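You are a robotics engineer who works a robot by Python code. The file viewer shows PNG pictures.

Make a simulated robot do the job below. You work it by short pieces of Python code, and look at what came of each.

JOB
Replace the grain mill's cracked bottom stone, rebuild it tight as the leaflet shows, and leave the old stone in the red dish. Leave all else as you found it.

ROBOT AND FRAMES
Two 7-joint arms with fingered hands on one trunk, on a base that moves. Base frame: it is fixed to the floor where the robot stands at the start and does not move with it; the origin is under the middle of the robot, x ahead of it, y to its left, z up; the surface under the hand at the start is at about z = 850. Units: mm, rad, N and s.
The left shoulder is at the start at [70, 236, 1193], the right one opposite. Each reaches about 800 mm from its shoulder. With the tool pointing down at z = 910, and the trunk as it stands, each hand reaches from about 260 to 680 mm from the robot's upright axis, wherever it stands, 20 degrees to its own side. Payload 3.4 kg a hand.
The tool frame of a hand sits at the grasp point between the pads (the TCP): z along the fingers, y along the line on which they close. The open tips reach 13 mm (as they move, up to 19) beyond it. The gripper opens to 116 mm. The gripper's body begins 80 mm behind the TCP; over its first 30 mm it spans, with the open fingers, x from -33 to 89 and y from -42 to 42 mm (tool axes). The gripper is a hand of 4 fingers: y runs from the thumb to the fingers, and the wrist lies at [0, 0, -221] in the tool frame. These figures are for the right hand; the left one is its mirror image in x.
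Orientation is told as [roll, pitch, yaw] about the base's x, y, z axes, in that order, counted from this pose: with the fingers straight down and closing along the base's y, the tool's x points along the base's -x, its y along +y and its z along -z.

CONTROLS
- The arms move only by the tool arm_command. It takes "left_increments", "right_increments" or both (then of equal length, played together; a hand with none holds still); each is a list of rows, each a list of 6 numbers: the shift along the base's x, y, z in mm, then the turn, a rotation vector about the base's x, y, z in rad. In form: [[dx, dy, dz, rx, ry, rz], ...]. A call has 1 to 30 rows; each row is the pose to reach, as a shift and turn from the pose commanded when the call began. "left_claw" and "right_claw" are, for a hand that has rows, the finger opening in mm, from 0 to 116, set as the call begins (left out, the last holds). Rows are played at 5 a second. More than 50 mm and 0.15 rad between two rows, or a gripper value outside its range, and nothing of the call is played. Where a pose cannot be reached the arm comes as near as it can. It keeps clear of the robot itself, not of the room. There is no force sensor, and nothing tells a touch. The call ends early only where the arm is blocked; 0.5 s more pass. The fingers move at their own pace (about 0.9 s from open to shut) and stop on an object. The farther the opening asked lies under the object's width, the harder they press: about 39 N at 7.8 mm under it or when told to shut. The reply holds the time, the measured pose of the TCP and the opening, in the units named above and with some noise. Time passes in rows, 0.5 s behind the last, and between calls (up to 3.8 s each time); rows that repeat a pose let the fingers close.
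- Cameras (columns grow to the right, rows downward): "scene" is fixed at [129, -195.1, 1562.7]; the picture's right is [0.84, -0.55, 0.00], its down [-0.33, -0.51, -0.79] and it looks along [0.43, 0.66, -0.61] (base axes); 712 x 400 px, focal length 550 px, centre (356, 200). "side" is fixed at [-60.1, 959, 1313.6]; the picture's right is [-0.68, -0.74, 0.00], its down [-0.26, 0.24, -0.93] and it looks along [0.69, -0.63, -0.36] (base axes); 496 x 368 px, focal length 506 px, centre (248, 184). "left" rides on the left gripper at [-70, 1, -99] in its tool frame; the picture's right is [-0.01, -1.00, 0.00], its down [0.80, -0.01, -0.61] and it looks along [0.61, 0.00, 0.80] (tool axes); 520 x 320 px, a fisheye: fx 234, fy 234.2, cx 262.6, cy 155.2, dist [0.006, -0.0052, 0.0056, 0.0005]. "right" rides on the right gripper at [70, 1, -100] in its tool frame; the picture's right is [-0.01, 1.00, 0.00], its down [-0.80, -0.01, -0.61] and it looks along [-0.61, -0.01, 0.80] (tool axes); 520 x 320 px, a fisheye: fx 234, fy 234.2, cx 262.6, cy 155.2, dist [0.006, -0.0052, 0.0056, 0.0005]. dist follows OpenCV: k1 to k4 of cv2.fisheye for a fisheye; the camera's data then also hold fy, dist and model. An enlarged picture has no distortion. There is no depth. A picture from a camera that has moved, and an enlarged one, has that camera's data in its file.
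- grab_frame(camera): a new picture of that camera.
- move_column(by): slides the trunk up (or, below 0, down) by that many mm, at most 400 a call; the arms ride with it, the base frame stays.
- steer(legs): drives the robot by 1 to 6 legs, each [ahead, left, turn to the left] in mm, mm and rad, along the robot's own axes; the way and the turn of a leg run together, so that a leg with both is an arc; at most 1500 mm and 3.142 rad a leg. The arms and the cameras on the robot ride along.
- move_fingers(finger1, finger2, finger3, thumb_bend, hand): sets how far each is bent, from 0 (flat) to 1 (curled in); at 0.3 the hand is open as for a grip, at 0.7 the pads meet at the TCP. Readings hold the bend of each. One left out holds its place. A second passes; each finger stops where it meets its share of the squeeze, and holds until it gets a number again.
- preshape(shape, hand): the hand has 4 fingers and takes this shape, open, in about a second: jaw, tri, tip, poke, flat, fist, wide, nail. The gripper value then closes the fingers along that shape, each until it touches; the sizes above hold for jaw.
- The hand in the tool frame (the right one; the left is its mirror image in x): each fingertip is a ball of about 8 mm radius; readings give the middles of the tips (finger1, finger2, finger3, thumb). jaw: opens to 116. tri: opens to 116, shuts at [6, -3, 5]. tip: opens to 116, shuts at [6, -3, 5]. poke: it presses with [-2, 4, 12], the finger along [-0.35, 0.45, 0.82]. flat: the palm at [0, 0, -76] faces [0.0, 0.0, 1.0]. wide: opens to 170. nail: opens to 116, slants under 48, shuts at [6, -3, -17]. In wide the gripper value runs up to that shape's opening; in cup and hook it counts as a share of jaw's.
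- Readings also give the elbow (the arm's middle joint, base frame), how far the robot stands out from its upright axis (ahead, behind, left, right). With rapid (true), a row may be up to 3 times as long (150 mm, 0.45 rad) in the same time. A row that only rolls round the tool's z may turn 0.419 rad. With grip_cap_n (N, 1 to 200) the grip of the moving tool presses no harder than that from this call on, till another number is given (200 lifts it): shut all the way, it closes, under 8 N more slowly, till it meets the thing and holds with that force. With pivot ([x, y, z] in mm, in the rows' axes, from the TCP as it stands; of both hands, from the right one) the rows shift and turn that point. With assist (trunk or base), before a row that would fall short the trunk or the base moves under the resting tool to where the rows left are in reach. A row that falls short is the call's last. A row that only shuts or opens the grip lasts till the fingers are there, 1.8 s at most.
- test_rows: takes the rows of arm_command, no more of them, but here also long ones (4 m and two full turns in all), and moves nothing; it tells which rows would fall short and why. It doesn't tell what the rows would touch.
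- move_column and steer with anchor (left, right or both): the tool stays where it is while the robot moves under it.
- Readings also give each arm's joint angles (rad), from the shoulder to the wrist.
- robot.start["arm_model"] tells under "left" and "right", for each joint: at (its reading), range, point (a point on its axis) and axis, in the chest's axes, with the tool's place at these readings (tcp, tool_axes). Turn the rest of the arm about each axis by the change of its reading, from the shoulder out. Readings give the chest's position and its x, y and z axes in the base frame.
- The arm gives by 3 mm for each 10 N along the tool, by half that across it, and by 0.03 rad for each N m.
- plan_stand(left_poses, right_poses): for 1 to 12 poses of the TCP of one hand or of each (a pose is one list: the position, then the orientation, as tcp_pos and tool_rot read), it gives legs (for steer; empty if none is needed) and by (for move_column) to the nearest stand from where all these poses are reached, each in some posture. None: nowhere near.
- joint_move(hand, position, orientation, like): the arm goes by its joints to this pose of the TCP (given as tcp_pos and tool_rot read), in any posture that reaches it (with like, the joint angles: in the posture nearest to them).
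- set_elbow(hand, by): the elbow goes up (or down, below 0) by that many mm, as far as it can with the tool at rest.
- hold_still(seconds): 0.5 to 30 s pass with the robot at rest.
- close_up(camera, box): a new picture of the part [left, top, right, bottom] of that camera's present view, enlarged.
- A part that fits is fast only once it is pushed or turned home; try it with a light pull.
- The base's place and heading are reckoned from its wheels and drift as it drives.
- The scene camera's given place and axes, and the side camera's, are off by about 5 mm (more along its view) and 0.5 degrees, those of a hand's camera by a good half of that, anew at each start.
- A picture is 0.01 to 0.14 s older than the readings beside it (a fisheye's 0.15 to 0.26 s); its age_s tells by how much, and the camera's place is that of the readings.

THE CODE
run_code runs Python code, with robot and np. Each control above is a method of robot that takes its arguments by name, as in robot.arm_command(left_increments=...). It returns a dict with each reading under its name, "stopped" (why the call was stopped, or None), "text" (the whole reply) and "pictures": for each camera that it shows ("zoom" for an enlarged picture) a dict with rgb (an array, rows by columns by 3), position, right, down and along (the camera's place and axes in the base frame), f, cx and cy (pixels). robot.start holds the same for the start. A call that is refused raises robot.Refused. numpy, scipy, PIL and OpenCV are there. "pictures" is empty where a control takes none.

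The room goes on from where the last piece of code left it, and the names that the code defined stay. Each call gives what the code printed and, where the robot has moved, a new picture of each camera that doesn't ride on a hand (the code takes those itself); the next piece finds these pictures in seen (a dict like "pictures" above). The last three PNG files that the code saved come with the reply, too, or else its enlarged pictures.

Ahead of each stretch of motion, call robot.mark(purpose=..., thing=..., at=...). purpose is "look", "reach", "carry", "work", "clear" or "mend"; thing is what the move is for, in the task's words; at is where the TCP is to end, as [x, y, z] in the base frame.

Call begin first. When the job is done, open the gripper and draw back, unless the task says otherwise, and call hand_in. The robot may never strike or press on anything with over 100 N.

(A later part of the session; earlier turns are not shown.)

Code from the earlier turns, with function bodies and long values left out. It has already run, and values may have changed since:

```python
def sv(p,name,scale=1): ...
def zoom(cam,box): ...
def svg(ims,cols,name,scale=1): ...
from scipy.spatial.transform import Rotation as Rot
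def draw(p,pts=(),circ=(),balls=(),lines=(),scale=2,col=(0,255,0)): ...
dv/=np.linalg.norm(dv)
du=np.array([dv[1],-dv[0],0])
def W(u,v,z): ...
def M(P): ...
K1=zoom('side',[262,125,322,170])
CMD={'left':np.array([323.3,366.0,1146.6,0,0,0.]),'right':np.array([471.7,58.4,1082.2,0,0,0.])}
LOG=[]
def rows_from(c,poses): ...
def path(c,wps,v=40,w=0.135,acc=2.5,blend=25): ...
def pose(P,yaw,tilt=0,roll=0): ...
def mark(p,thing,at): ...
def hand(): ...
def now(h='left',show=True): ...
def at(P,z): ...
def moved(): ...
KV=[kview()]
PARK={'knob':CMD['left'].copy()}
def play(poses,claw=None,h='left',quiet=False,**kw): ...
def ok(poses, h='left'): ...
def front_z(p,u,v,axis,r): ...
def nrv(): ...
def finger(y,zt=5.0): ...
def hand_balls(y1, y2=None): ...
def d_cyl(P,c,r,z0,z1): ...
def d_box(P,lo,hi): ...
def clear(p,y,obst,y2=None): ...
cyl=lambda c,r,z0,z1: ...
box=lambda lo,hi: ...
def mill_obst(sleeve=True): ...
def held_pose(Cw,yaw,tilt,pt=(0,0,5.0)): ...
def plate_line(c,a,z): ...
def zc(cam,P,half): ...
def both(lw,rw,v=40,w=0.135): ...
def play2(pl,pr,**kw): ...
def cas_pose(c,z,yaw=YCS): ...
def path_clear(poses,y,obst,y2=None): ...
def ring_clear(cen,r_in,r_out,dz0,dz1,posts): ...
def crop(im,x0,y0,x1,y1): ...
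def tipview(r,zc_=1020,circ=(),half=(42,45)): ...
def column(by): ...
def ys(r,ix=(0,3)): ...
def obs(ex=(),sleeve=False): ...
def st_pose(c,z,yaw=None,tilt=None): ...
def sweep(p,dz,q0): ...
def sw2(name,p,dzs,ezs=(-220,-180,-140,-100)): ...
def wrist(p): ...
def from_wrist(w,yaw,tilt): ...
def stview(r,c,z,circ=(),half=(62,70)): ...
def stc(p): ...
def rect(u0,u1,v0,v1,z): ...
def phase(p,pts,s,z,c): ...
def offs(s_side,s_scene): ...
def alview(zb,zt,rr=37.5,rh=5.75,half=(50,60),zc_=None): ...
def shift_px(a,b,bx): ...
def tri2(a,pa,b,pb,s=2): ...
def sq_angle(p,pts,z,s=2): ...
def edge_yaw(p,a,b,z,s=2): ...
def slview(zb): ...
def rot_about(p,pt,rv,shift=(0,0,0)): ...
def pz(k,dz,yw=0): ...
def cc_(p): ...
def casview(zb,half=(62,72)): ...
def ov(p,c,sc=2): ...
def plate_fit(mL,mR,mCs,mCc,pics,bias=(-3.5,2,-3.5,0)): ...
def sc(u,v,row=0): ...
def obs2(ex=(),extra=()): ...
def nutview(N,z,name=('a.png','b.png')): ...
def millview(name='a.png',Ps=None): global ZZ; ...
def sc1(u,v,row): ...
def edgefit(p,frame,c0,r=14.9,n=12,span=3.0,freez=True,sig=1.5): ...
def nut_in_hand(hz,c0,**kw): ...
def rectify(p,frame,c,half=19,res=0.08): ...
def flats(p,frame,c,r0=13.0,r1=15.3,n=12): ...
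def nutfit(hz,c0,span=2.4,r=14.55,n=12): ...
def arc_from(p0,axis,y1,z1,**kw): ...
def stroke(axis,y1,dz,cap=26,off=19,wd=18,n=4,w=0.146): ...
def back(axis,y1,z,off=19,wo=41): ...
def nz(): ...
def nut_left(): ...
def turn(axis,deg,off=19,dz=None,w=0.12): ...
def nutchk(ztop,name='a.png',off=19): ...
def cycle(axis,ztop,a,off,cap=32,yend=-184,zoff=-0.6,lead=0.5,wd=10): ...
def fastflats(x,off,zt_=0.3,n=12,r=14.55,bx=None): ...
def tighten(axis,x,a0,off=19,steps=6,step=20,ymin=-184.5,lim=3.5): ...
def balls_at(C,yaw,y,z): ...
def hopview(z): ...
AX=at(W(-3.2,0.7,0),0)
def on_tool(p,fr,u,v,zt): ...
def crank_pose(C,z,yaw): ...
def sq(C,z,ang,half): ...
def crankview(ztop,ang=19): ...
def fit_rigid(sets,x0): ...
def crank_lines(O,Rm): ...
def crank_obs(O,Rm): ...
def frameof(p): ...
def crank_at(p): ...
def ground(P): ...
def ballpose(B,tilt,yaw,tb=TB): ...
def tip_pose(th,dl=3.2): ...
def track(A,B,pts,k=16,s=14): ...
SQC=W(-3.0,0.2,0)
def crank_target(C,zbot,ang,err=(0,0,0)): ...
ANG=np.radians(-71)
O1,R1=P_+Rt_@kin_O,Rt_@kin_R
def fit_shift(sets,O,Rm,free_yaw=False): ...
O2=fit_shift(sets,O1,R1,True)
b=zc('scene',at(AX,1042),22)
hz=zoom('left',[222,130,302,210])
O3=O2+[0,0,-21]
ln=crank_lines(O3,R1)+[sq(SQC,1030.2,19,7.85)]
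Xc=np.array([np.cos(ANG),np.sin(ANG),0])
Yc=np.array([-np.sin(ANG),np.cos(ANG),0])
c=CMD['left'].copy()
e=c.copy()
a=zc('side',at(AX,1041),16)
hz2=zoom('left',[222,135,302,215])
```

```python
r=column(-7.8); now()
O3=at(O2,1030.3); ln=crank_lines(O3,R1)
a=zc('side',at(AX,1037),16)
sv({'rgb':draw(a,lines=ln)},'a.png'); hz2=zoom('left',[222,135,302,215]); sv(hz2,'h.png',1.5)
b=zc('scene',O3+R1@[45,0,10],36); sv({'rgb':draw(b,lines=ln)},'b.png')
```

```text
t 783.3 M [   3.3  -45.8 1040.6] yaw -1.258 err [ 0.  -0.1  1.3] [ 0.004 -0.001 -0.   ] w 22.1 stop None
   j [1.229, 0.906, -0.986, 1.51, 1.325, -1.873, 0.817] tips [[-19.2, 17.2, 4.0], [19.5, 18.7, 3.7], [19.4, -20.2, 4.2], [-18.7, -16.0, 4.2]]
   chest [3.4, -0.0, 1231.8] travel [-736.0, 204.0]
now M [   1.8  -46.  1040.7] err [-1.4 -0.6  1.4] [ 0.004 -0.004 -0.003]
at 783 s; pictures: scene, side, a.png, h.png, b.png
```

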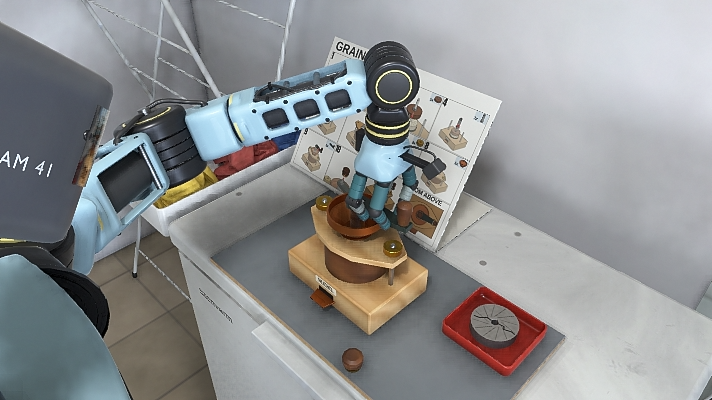

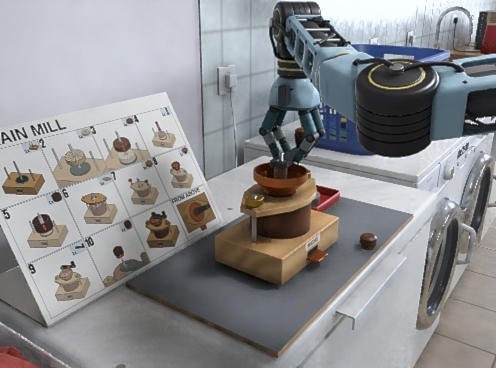

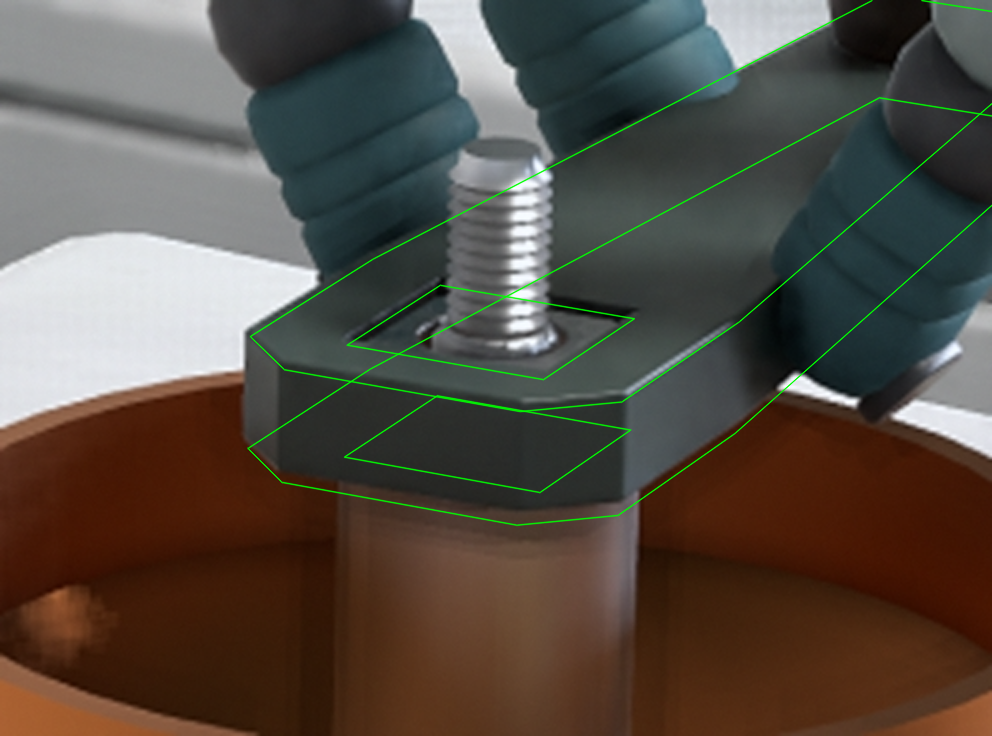

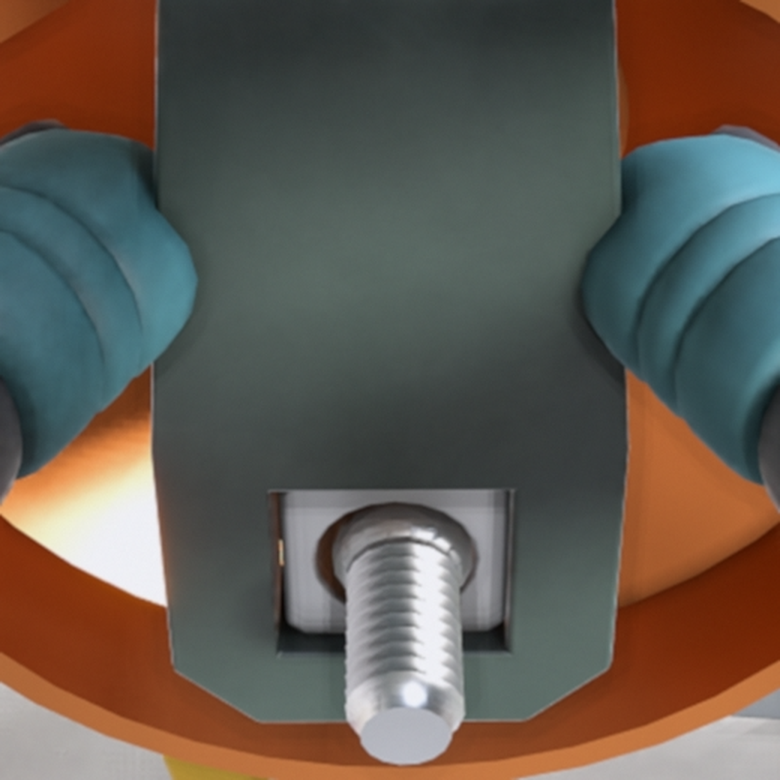

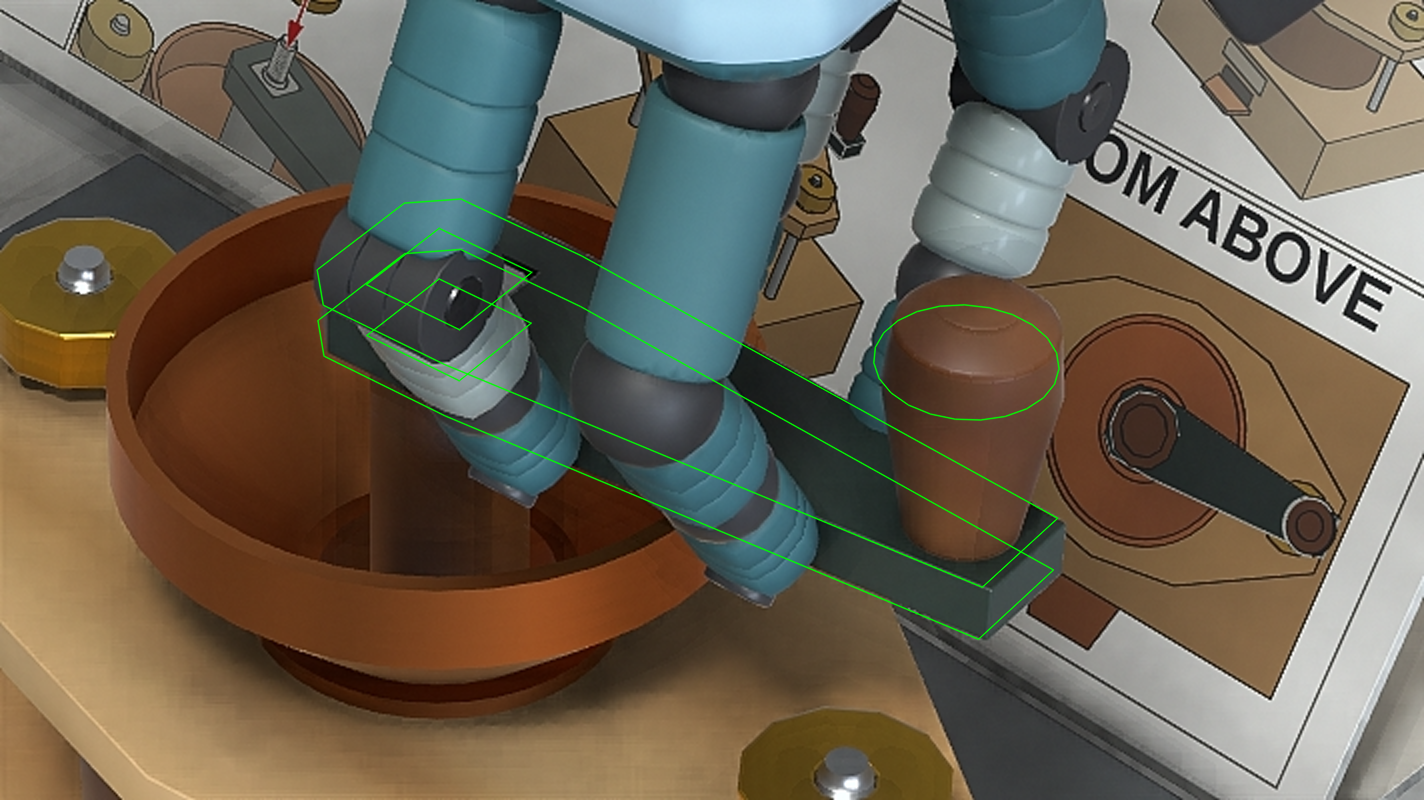

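```python
for i,(cm,hh,rr) in enumerate(LOG[:20]):
    print(i,hh,rr['clock'],M(cm[:3]).round(1),round(cm[5],3),rr[hh+'_gripper_width'],rr['chest position'][2],rr[hh+'_joint angles'],rr[hh+'_fingertips'])
print(len(KV),type(K1))
kp=PARK['knob']
a=zc('side',at(kp,872),22); b=zc('scene',at(kp,872),24)
for p_,n in ((a,'a.png'),(b,'b.png')): sv({'rgb':draw(p_,circ=[(at(kp,860.2),14),(at(kp,866),16),(at(kp,880),16),(at(kp,885.2),10)])},n)
```

```text
0 left 5.2 [   0.    0. 1092.] -4.498 44.1 1192.9 [-0.773, 2.224, 0.812, 1.45, 2.023, -1.553, -2.574] [[-18.2, 29.9, 3.8], [18.8, 29.5, 4.2], [19.0, -29.7, 4.2], [-19.0, -29.8, 4.2]]
1 left 6.7 [   0.1    2.  1058.6] -4.498 44.1 1192.9 [-0.817, 2.196, 0.784, 1.496, 1.99, -1.478, -2.564] [[-18.2, 29.9, 3.8], [18.8, 29.5, 4.2], [19.0, -29.7, 4.2], [-19.0, -29.8, 4.2]]
2 left 8.8 [   0.1    2.  1058.6] -4.498 6.2 1192.8 [-0.817, 2.194, 0.784, 1.496, 1.99, -1.477, -2.564] [[-19.2, 5.8, 3.9], [18.5, 14.2, 3.0], [18.9, -15.8, 4.0], [-19.5, -7.7, 4.1]]
3 left 10.8 [  -1.2    1.1 1058.8] -3.798 3.5 1192.8 [-0.771, 2.218, 0.71, 1.504, 2.03, -1.443, -1.883] [[-18.4, 3.2, 2.7], [19.1, 8.2, 3.2], [18.4, -7.3, 1.9], [-21.1, -1.0, 0.1]]
4 left 14.2 [   1.2   -1.5 1058.6] -3.772 16.3 1192.9 [-0.777, 2.229, 0.714, 1.492, 2.039, -1.44, -1.857] [[-18.3, 18.0, 5.1], [19.0, 18.7, 5.0], [18.5, -21.0, 4.5], [-18.9, -14.6, 4.3]]
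5 left 15.3 [   1.2   -1.5 1058.6] -3.772 6.4 1193.1 [-0.777, 2.227, 0.712, 1.496, 2.039, -1.438, -1.855] [[-19.2, 9.0, 4.4], [19.6, 8.3, 3.4], [18.5, -8.5, 3.5], [-19.2, -9.2, 4.6]]
6 left 18.0 [   1.2   -1.5 1058.6] -1.572 6.4 1192.9 [-0.656, 2.346, 0.483, 1.492, 2.203, -1.333, 0.286] [[-19.2, 9.5, 4.5], [19.0, 10.0, 3.2], [18.5, -11.4, 4.5], [-18.6, -10.0, 3.6]]
7 left 20.4 [   1.2   -1.5 1060.1] 0.97 5.6 1193.3 [-0.63, 2.377, 0.431, 1.497, 2.241, -1.306, 2.801] [[-18.3, 10.8, 3.5], [19.4, 11.0, 3.3], [18.6, -9.8, 3.1], [-19.0, -9.2, 3.7]]
8 left 25.3 [   1.2   -1.5 1059.6] -4.685 23.5 1194.4 [-0.92, 2.155, 0.937, 1.491, 1.916, -1.534, -2.726] [[-18.7, 20.6, 4.9], [19.2, 20.9, 4.8], [19.2, -19.3, 5.2], [-19.4, -20.4, 4.7]]
9 left 30.5 [   1.2   -1.5 1061.9] 0.97 6.3 1191.4 [-0.63, 2.368, 0.445, 1.496, 2.234, -1.319, 2.805] [[-18.7, 12.1, 4.6], [19.0, 12.7, 5.4], [18.5, -11.1, 4.3], [-18.6, -11.0, 4.9]]
10 left 35.9 [   1.2   -1.5 1060.9] -4.685 25.1 1192.4 [-0.923, 2.157, 0.955, 1.48, 1.916, -1.552, -2.73] [[-19.0, 20.1, 4.1], [19.5, 21.0, 5.6], [18.5, -19.5, 5.5], [-19.2, -19.6, 4.1]]
11 left 40.4 [   1.2   -1.5 1063.1] 0.97 6.0 1193.1 [-0.632, 2.377, 0.442, 1.489, 2.239, -1.321, 2.805] [[-19.2, 12.5, 5.6], [19.3, 12.7, 4.7], [19.4, -10.2, 4.5], [-18.9, -11.1, 4.8]]
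12 left 45.0 [   1.2   -1.5 1062.2] -4.685 23.3 1193.7 [-0.918, 2.157, 0.946, 1.485, 1.918, -1.548, -2.724] [[-19.5, 19.3, 5.4], [18.3, 20.9, 5.8], [18.8, -20.6, 5.2], [-18.8, -19.9, 5.5]]
13 left 49.5 [   1.2   -1.5 1064.6] 0.97 5.8 1193.5 [-0.632, 2.363, 0.454, 1.491, 2.232, -1.328, 2.803] [[-18.6, 11.3, 4.1], [18.6, 10.7, 5.3], [19.0, -11.7, 5.0], [-19.1, -9.7, 4.4]]
14 left 51.8 [   1.2   -1.5 1092. ] 0.97 5.8 1193.5 [-0.602, 2.381, 0.473, 1.45, 2.257, -1.393, 2.786] [[-18.6, 11.3, 4.1], [18.6, 10.7, 5.3], [19.0, -11.7, 5.0], [-19.1, -9.7, 4.4]]
15 left 55.3 [-127.  -115.   877.6] 0.215 5.8 1194.4 [-0.948, 2.435, 0.504, 2.053, 1.772, -0.831, 2.8] [[-18.6, 11.3, 4.1], [18.6, 10.7, 5.3], [19.0, -11.7, 5.0], [-18.6, -9.8, 5.1]]
16 left 56.2 [-127.  -115.   877.6] 0.215 30.7 1194.4 [-0.948, 2.435, 0.504, 2.053, 1.77, -0.831, 2.8] [[-18.4, 23.6, 4.2], [19.1, 23.7, 5.3], [18.8, -23.3, 5.3], [-19.1, -23.1, 5.2]]
17 left 60.0 [  -0.  -43. 1068.] -1.355 46.1 1192.1 [-0.836, 2.368, 0.801, 1.496, 2.0, -1.504, 0.709] [[-18.9, 30.8, 4.5], [18.5, 30.9, 5.5], [19.6, -31.3, 4.7], [-19.1, -31.0, 4.4]]
18 left 61.3 [   1.2  -42.  1038. ] -1.355 46.1 1192.1 [-0.883, 2.374, 0.777, 1.506, 1.969, -1.443, 0.724] [[-18.9, 30.8, 4.5], [18.5, 30.9, 5.5], [19.6, -31.3, 4.7], [-19.1, -31.0, 4.4]]
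19 left 62.9 [   1.2  -42.  1038. ] -1.355 22.1 1192.1 [-0.883, 2.375, 0.777, 1.506, 1.969, -1.442, 0.724] [[-19.4, 18.5, 4.1], [18.6, 20.3, 4.4], [18.8, -20.5, 4.7], [-18.4, -15.7, 3.3]]
4 <class 'dict'>
at 783 s; pictures: a.png, b.png
```

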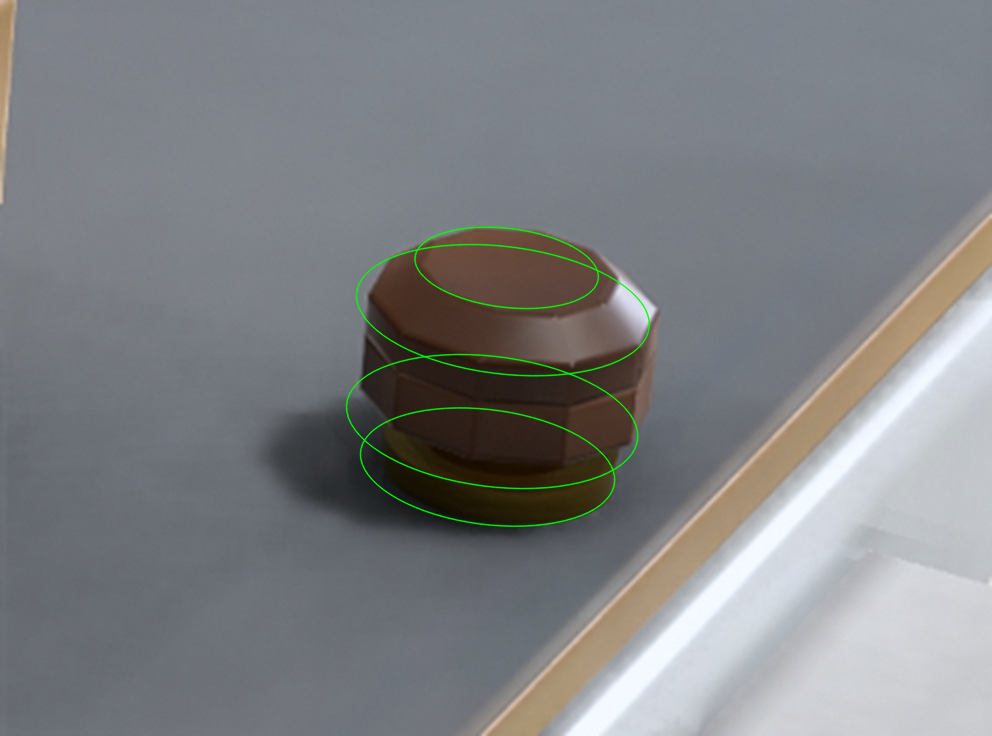

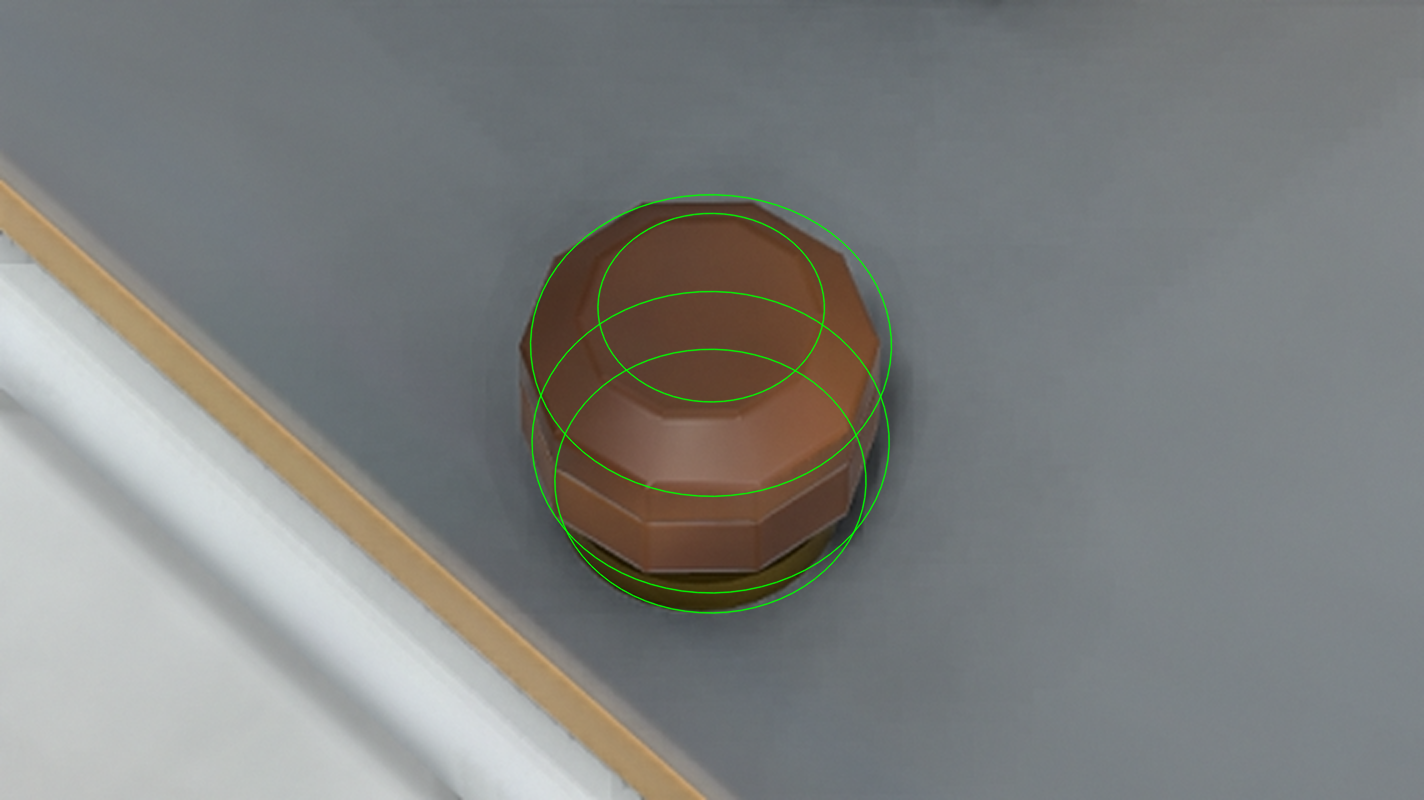

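```python
KP=W(-128.4,-115,877.8)
sag=Rot.from_rotvec(np.radians(7.5)*Yc).as_matrix()@Rot.from_euler('z',ANG).as_matrix()
CO=at(SQC,1031.7); print(sag[:,0])
o=obs2(ex=('crank','handle','mat','knob'))+crank_obs(CO,sag)
c=CMD['left'].copy(); dn=c.copy(); dn[2]-=0.8
for yw in (0.356,0.042,-0.272):
    g=pose(KP,yw); print(yw,clear(g,23,o)[:3])
    up=c.copy(); up[2]=1072
    w1=pose(W(-60,-70,1075),0.5*(c[5]+yw)-0.1); hv=pose(at(KP,960),yw); e=pose(at(KP,905),yw)
    p=path(c,[(up,16),(w1,40),(hv,45),(e,30)],w=0.28,acc=2.0)
    print(len(p),path_clear(p,27,o)[:4]); print(robot.test_rows(left_increments=rows_from(c,p+[g]))['text'][:300])
print(robot.start['arm_model']['left'])
```

```text
[ 0.323 -0.937 -0.131]
0.356 [(-7.0, 'plate', 'cam'), (21.9, 'nutR', 'cam'), (31.6, 'base', 'prox')]
12 [(3.4, 'arm', 'tip'), (7.3, 'handle', 'tip'), (7.5, 'hopper', 'tip'), (16.5, 'plate', 'cam')]
every row is in reach
left fingertips at the last pose, as now bent (base frame): [[421.0, 249.0, 875.0], [384.0, 238.0, 875.0], [398.0, 201.0, 875.0], [432.0, 218.0, 875.0]]
0.042 [(15.8, 'plate', 'cam'), (17.3, 'base', 'prox'), (37.1, 'nutR', 'cam')]
11 [(3.4, 'arm', 'tip'), (4.1, 'handle', 'tip'), (7.7, 'hopper', 'tip'), (17.6, 'plate', 'tip')]
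every row is in reach
left fingertips at the last pose, as now bent (base frame): [[427.0, 244.0, 875.0], [389.0, 245.0, 875.0], [391.0, 206.0, 875.0], [429.0, 211.0, 875.0]]
-0.272 [(5.6, 'base', 'prox'), (27.7, 'plate', 'body'), (42.5, 'spout', 'prox')]
11 [(1.8, 'handle', 'tip'), (3.4, 'arm', 'tip'), (7.5, 'hopper', 'tip'), (13.5, 'base', 'mid')]
every row is in reach
left fingertips at the last pose, as now bent (base frame): [[432.0, 238.0, 875.0], [396.0, 250.0, 875.0], [385.0, 212.0, 875.0], [423.0, 206.0, 875.0]]
{'at': [0.40439, 1.79594, 0.10716, 2.12616, 2.03942, -1.88077, 2.16613], 'range': [[-1.15192, 2.96706], [-0.40143, 2.56563], [-2.56563, 2.56563], [0.03491, 2.51327], [-2.86234, 2.86234], [-2.00713, 2.00713], [-3.00197, 3.00197]], 'point': [[67.2, 167.2, 0.5], [67.2, 234.1, 0.6], [60.0, 314.1, 17.6], [68.1, 499.9, 71.2], [155.6, 471.3, 113.4], [318.1, 361.0, 176.7], [318.3, 361.1, 121.7]], 'axis': [[0.0, -1.0, -0.0017], [0.9184, -0.0007, 0.3955], [0.0883, -0.9744, -0.2067], [0.4816, 0.2234, -0.8474], [-0.7875, 0.5347, -0.3065], [-0.5607, -0.828, -0.004], [-0.0036, -0.0024, 1.0]], 'slides': [False, False, False, False, False, False, False], 'tcp': [318.9, 361.5, -44.8], 'tool_axes': [[-1.0, 0.0, -0.0036], [-0.0001, 1.0, 0.0024], [0.0036, 0.0024, -1.0]]}
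at 783 s; pictures: scene, side
```

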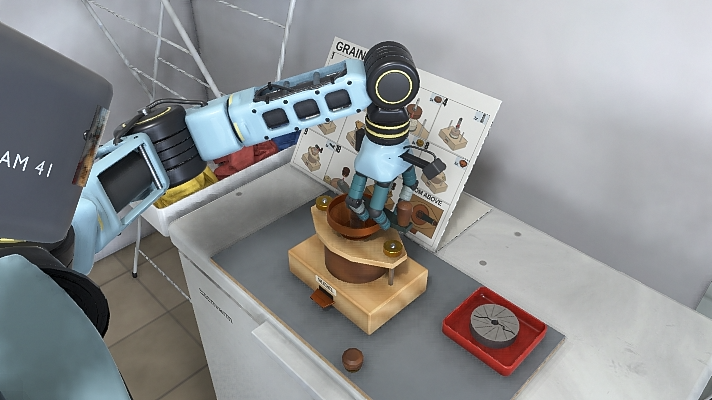

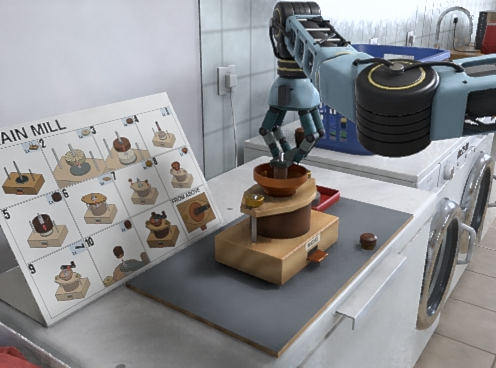

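```python
r=play([dn],quiet=True)
mark('clear','crank',at(dn,1076))
r=play([dn,dn],claw=38,grip_cap_n=200)
r=column(37)
a=zc('side',at(AX,1037),20); b=zc('scene',at(AX,1037)+40*Xc,38); ln=crank_lines(CO,sag)
sv({'rgb':draw(a,lines=ln)},'a.png'); sv({'rgb':draw(b,lines=ln)},'b.png'); sv(hand(),'h.png',2); moved()
```

```text
t 785.0 M [   4.1  -46.5 1039.4] yaw -1.258 err [ 0.9 -0.6  0.9] [ 0.004 -0.001 -0.   ] w 39.9 stop None
   j [1.225, 0.904, -0.988, 1.506, 1.323, -1.869, 0.815] tips [[-18.8, 26.8, 4.4], [19.7, 26.5, 4.9], [18.7, -27.8, 4.1], [-19.9, -26.9, 4.2]]
t 786.2 M [   3.3  -47.2 1076.2] yaw -1.258 err [ 0.3 -1.4  0.7] [ 0.004 -0.001 -0.   ] w 40.1 stop None
   j [1.253, 0.911, -1.016, 1.504, 1.342, -1.866, 0.819] tips [[-18.8, 26.8, 4.4], [19.7, 26.5, 4.9], [18.7, -27.8, 4.1], [-19.9, -26.9, 4.2]]
   chest [2.2, 0.7, 1264.4] travel [-773.0, 167.0]
base shift px (0.5 mm each) [(0, 0, 0.96), (-1, 0, 0.99), (0, 2, 0.98)]
at 786 s; pictures: scene, side, a.png, b.png, h.png
```

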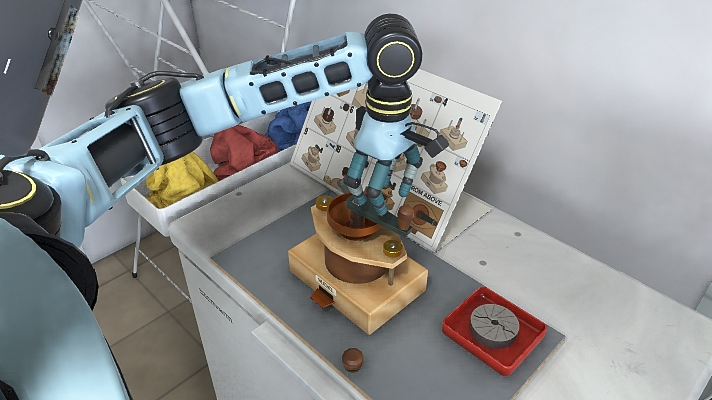

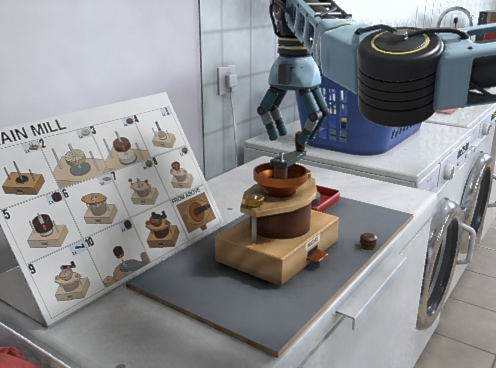

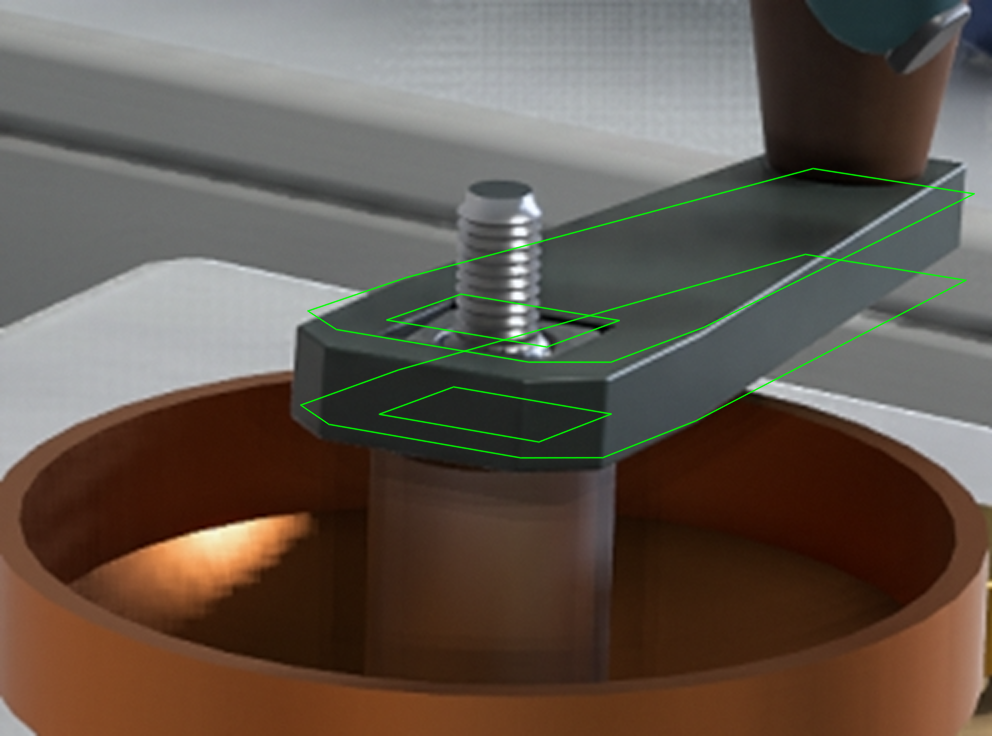

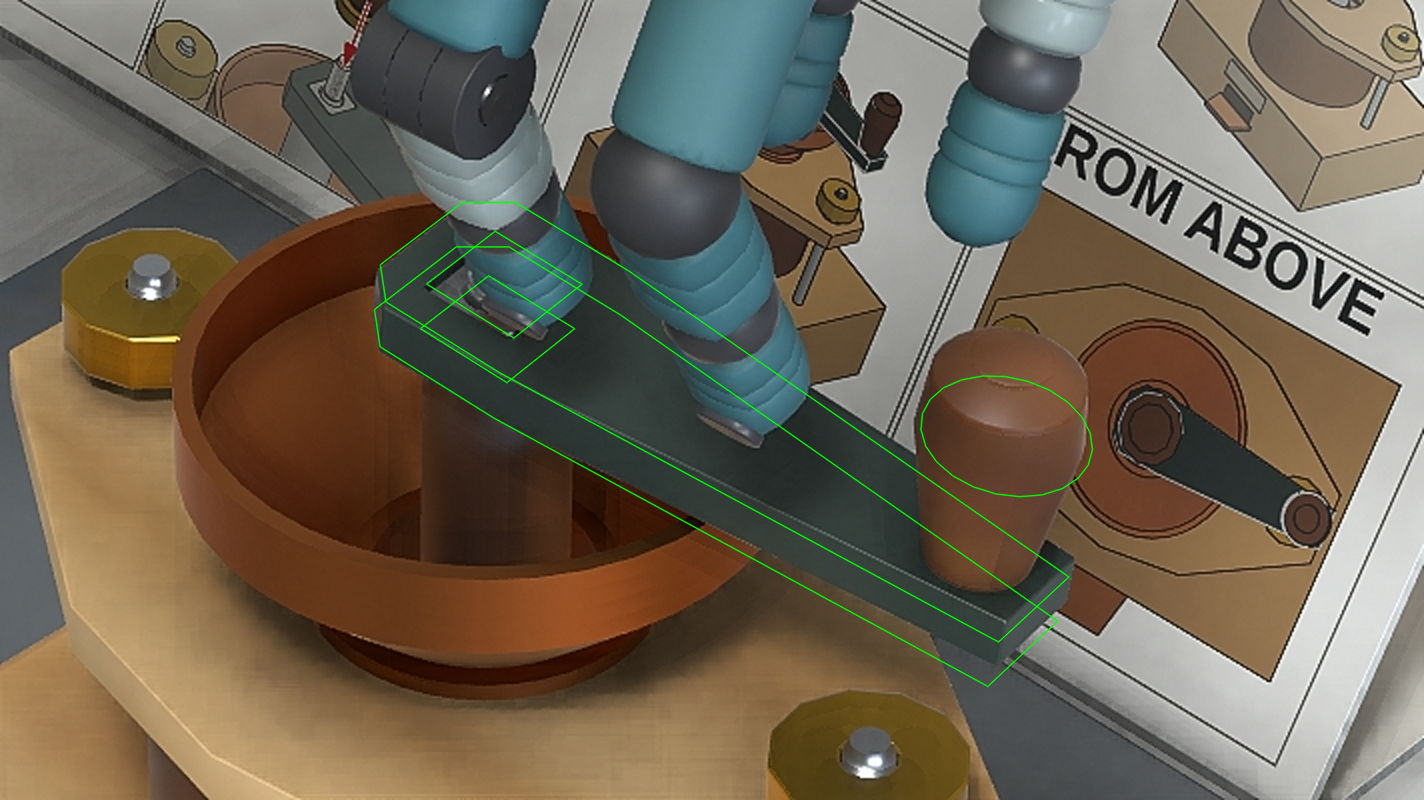

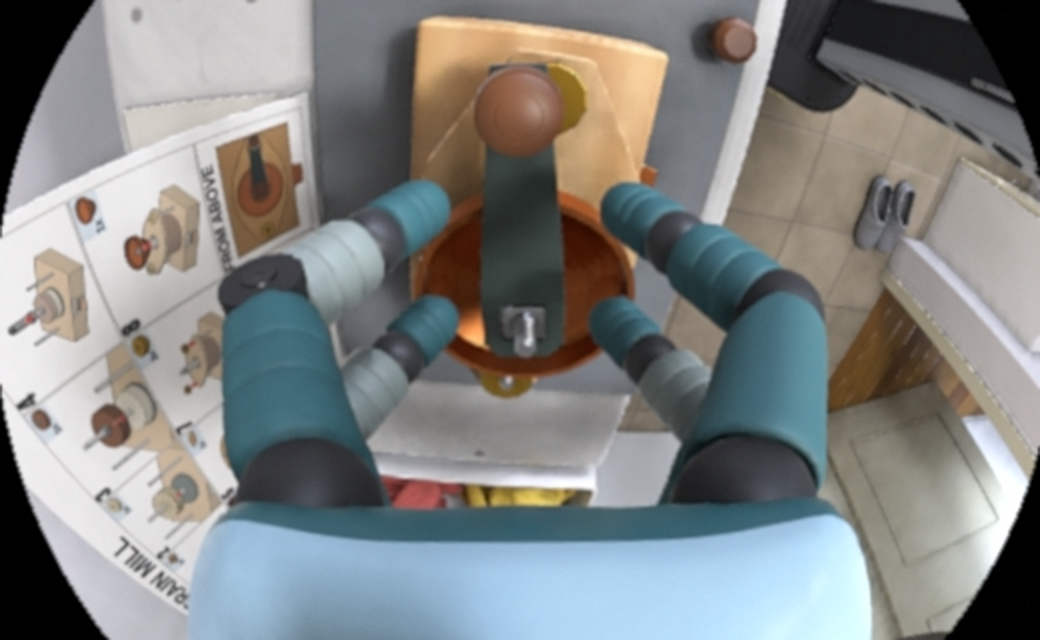

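```python
sag=Rot.from_rotvec(np.radians(4.5)*Yc).as_matrix()@Rot.from_euler('z',ANG).as_matrix(); CO=at(SQC,1031.0)
o=obs2(ex=('crank','handle','mat','knob'))+crank_obs(CO,sag)
c=CMD['left'].copy(); yw=0.042; KG=pose(KP,yw)
w1=pose(W(-55,-48,1080),-1.0); hv=pose(W(-131,-117,975),yw); e=pose(at(KP,902),yw)
p=path(c,[(w1,35),(hv,45),(e,30)],w=0.26,acc=2.0)
print(len(p),path_clear(p,27,o)[:4])
assert path_clear(p,27,o)[0][0]>8 and ok(p+[KG])
mark('reach','knob',KG)
r=play(p,claw=30,rapid=True)
P_,Rt_=now(); Bw=P_+np.array(r['left_fingertips'])@Rt_.T
a=zc('side',at(KP,885),32); b=zc('scene',at(KP,885),36); hz=zoom('left',[202,60,322,180])
for p_,n in ((a,'a.png'),(b,'b.png'),(hz,'h.png')): sv({'rgb':draw(p_,circ=[(at(KP,880),16),(at(KP,885.2),10)],balls=[(q,8) for q in Bw])},n)
```

```text
11 [(8.4, 'handle', 'tip'), (17.9, 'spindle', 'tip'), (21.6, 'base', 'mid'), (23.8, 'plate', 'tip')]
t 788.9 M [-127.3 -114.   903.5] yaw 0.042 err [0.9 1.2 1.5] [ 0.007  0.004 -0.   ] w 30.9 stop None
   j [0.77, 0.976, -1.103, 1.976, 1.096, -1.538, 2.519] tips [[-18.8, 22.8, 4.0], [19.4, 23.3, 4.3], [19.0, -22.9, 5.2], [-18.5, -23.4, 3.2]]
now M [-129.7 -115.5  903.7] err [-1.1 -0.8  1.7] [ 0.008  0.004 -0.003]
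at 789 s; pictures: scene, side, a.png, b.png, h.png
```

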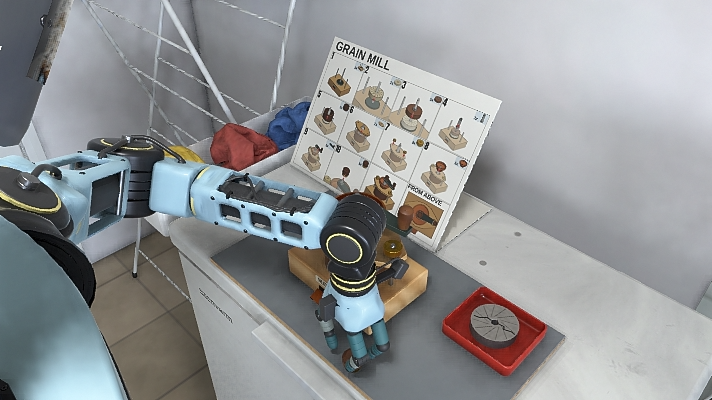

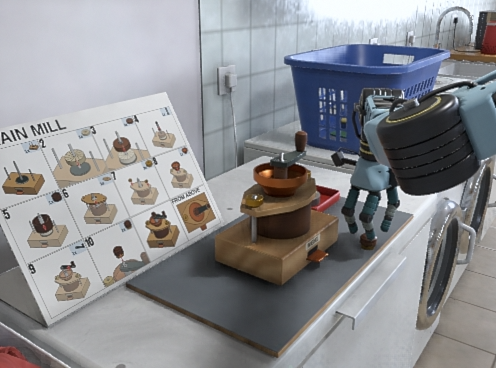

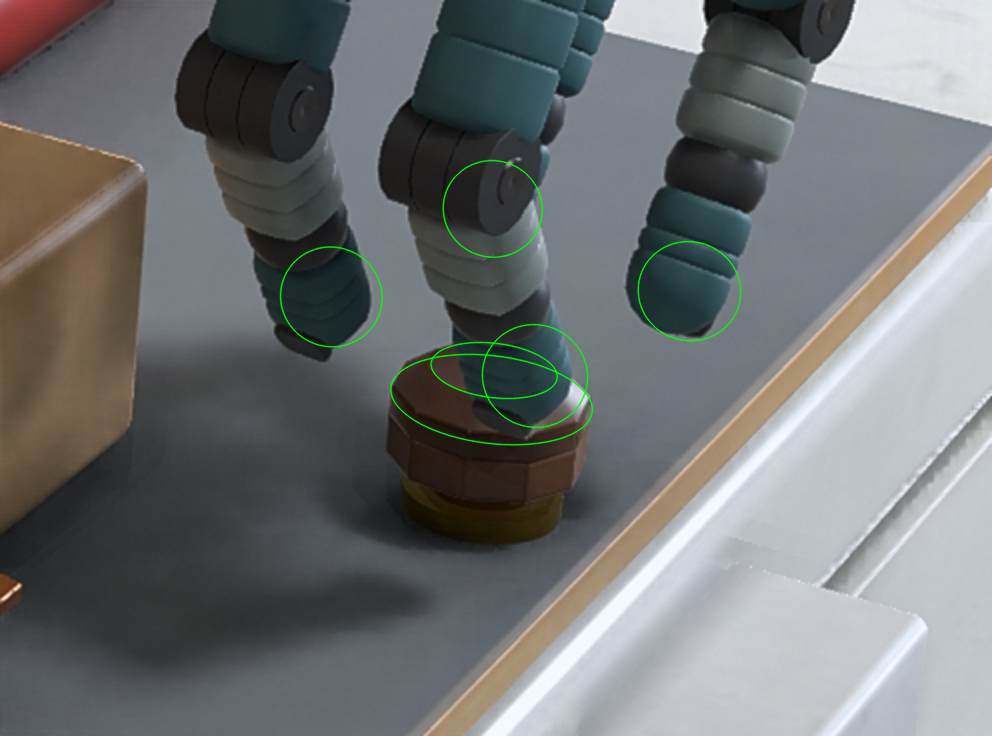

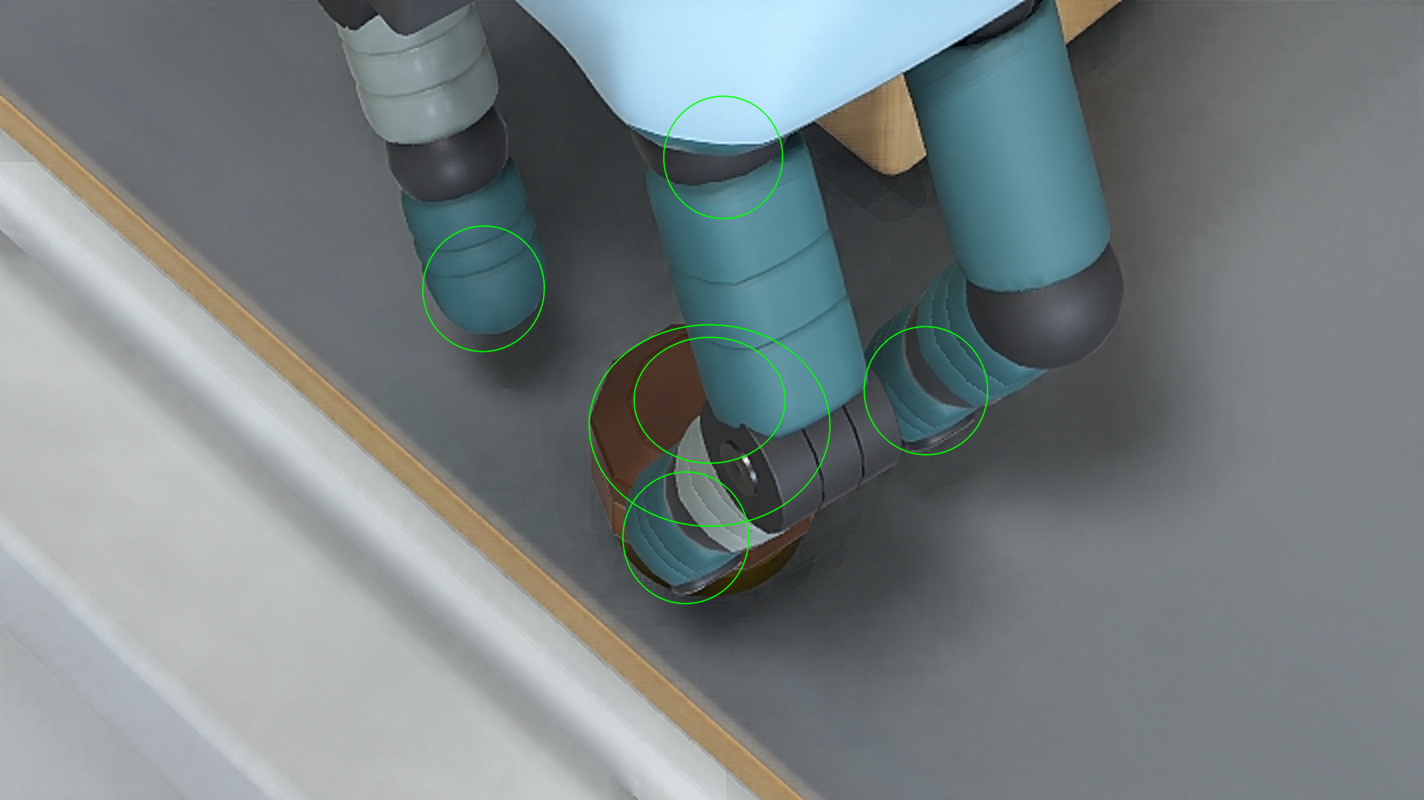

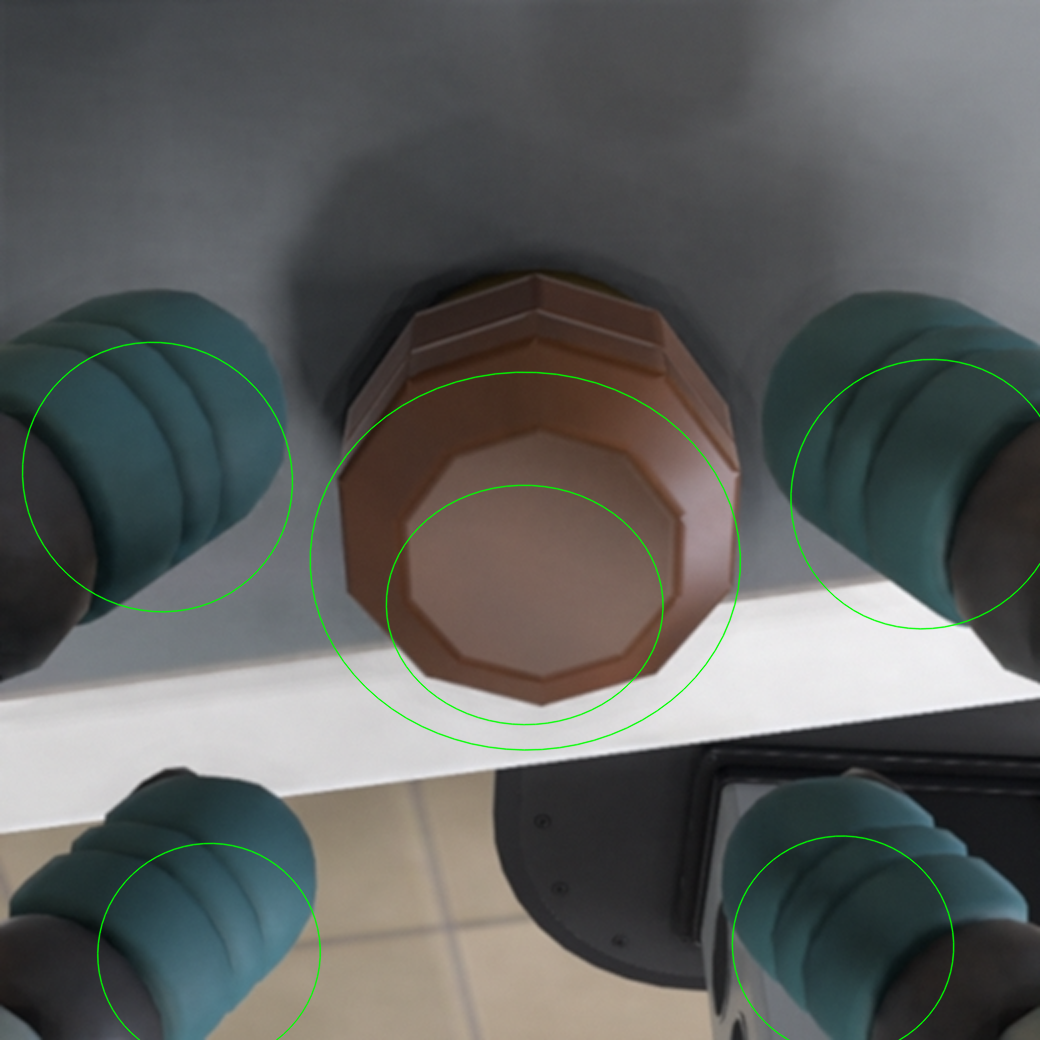

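```python
KG=pose(at(KP,877.0)+0.6*du-1.1*dv,yw)
r=play(path(CMD['left'],[KG],v=14,acc=1.5),quiet=True)
P_,Rt_=now(); hz0=zoom('left',[202,80,322,200])
r=play([KG]*4,claw=6,grip_cap_n=200)
hz=zoom('left',[202,80,322,200]); svg([hz0['rgb'],hz['rgb']],2,'h.png',1.5)
a=zc('side',at(KP,875),28); sv({'rgb':draw(a,circ=[(at(KP,880),16),(at(KP,860.2),13)])},'a.png')
```

```text
now M [-128.3 -117.2  878. ] err [-0.3 -1.2  1. ] [ 0.008  0.005 -0.001]
t 791.9 M [-126.9 -116.8  878.9] yaw 0.042 err [ 1.1 -0.4  1.9] [ 0.008  0.004 -0.001] w 4.0 stop None
   j [0.737, 0.944, -1.127, 1.922, 1.047, -1.487, 2.506] tips [[-18.9, 4.2, 1.7], [19.1, 5.1, 1.7], [19.0, -9.1, 5.3], [-21.2, -2.8, 1.8]]
at 792 s; pictures: scene, side, h.png, a.png
```

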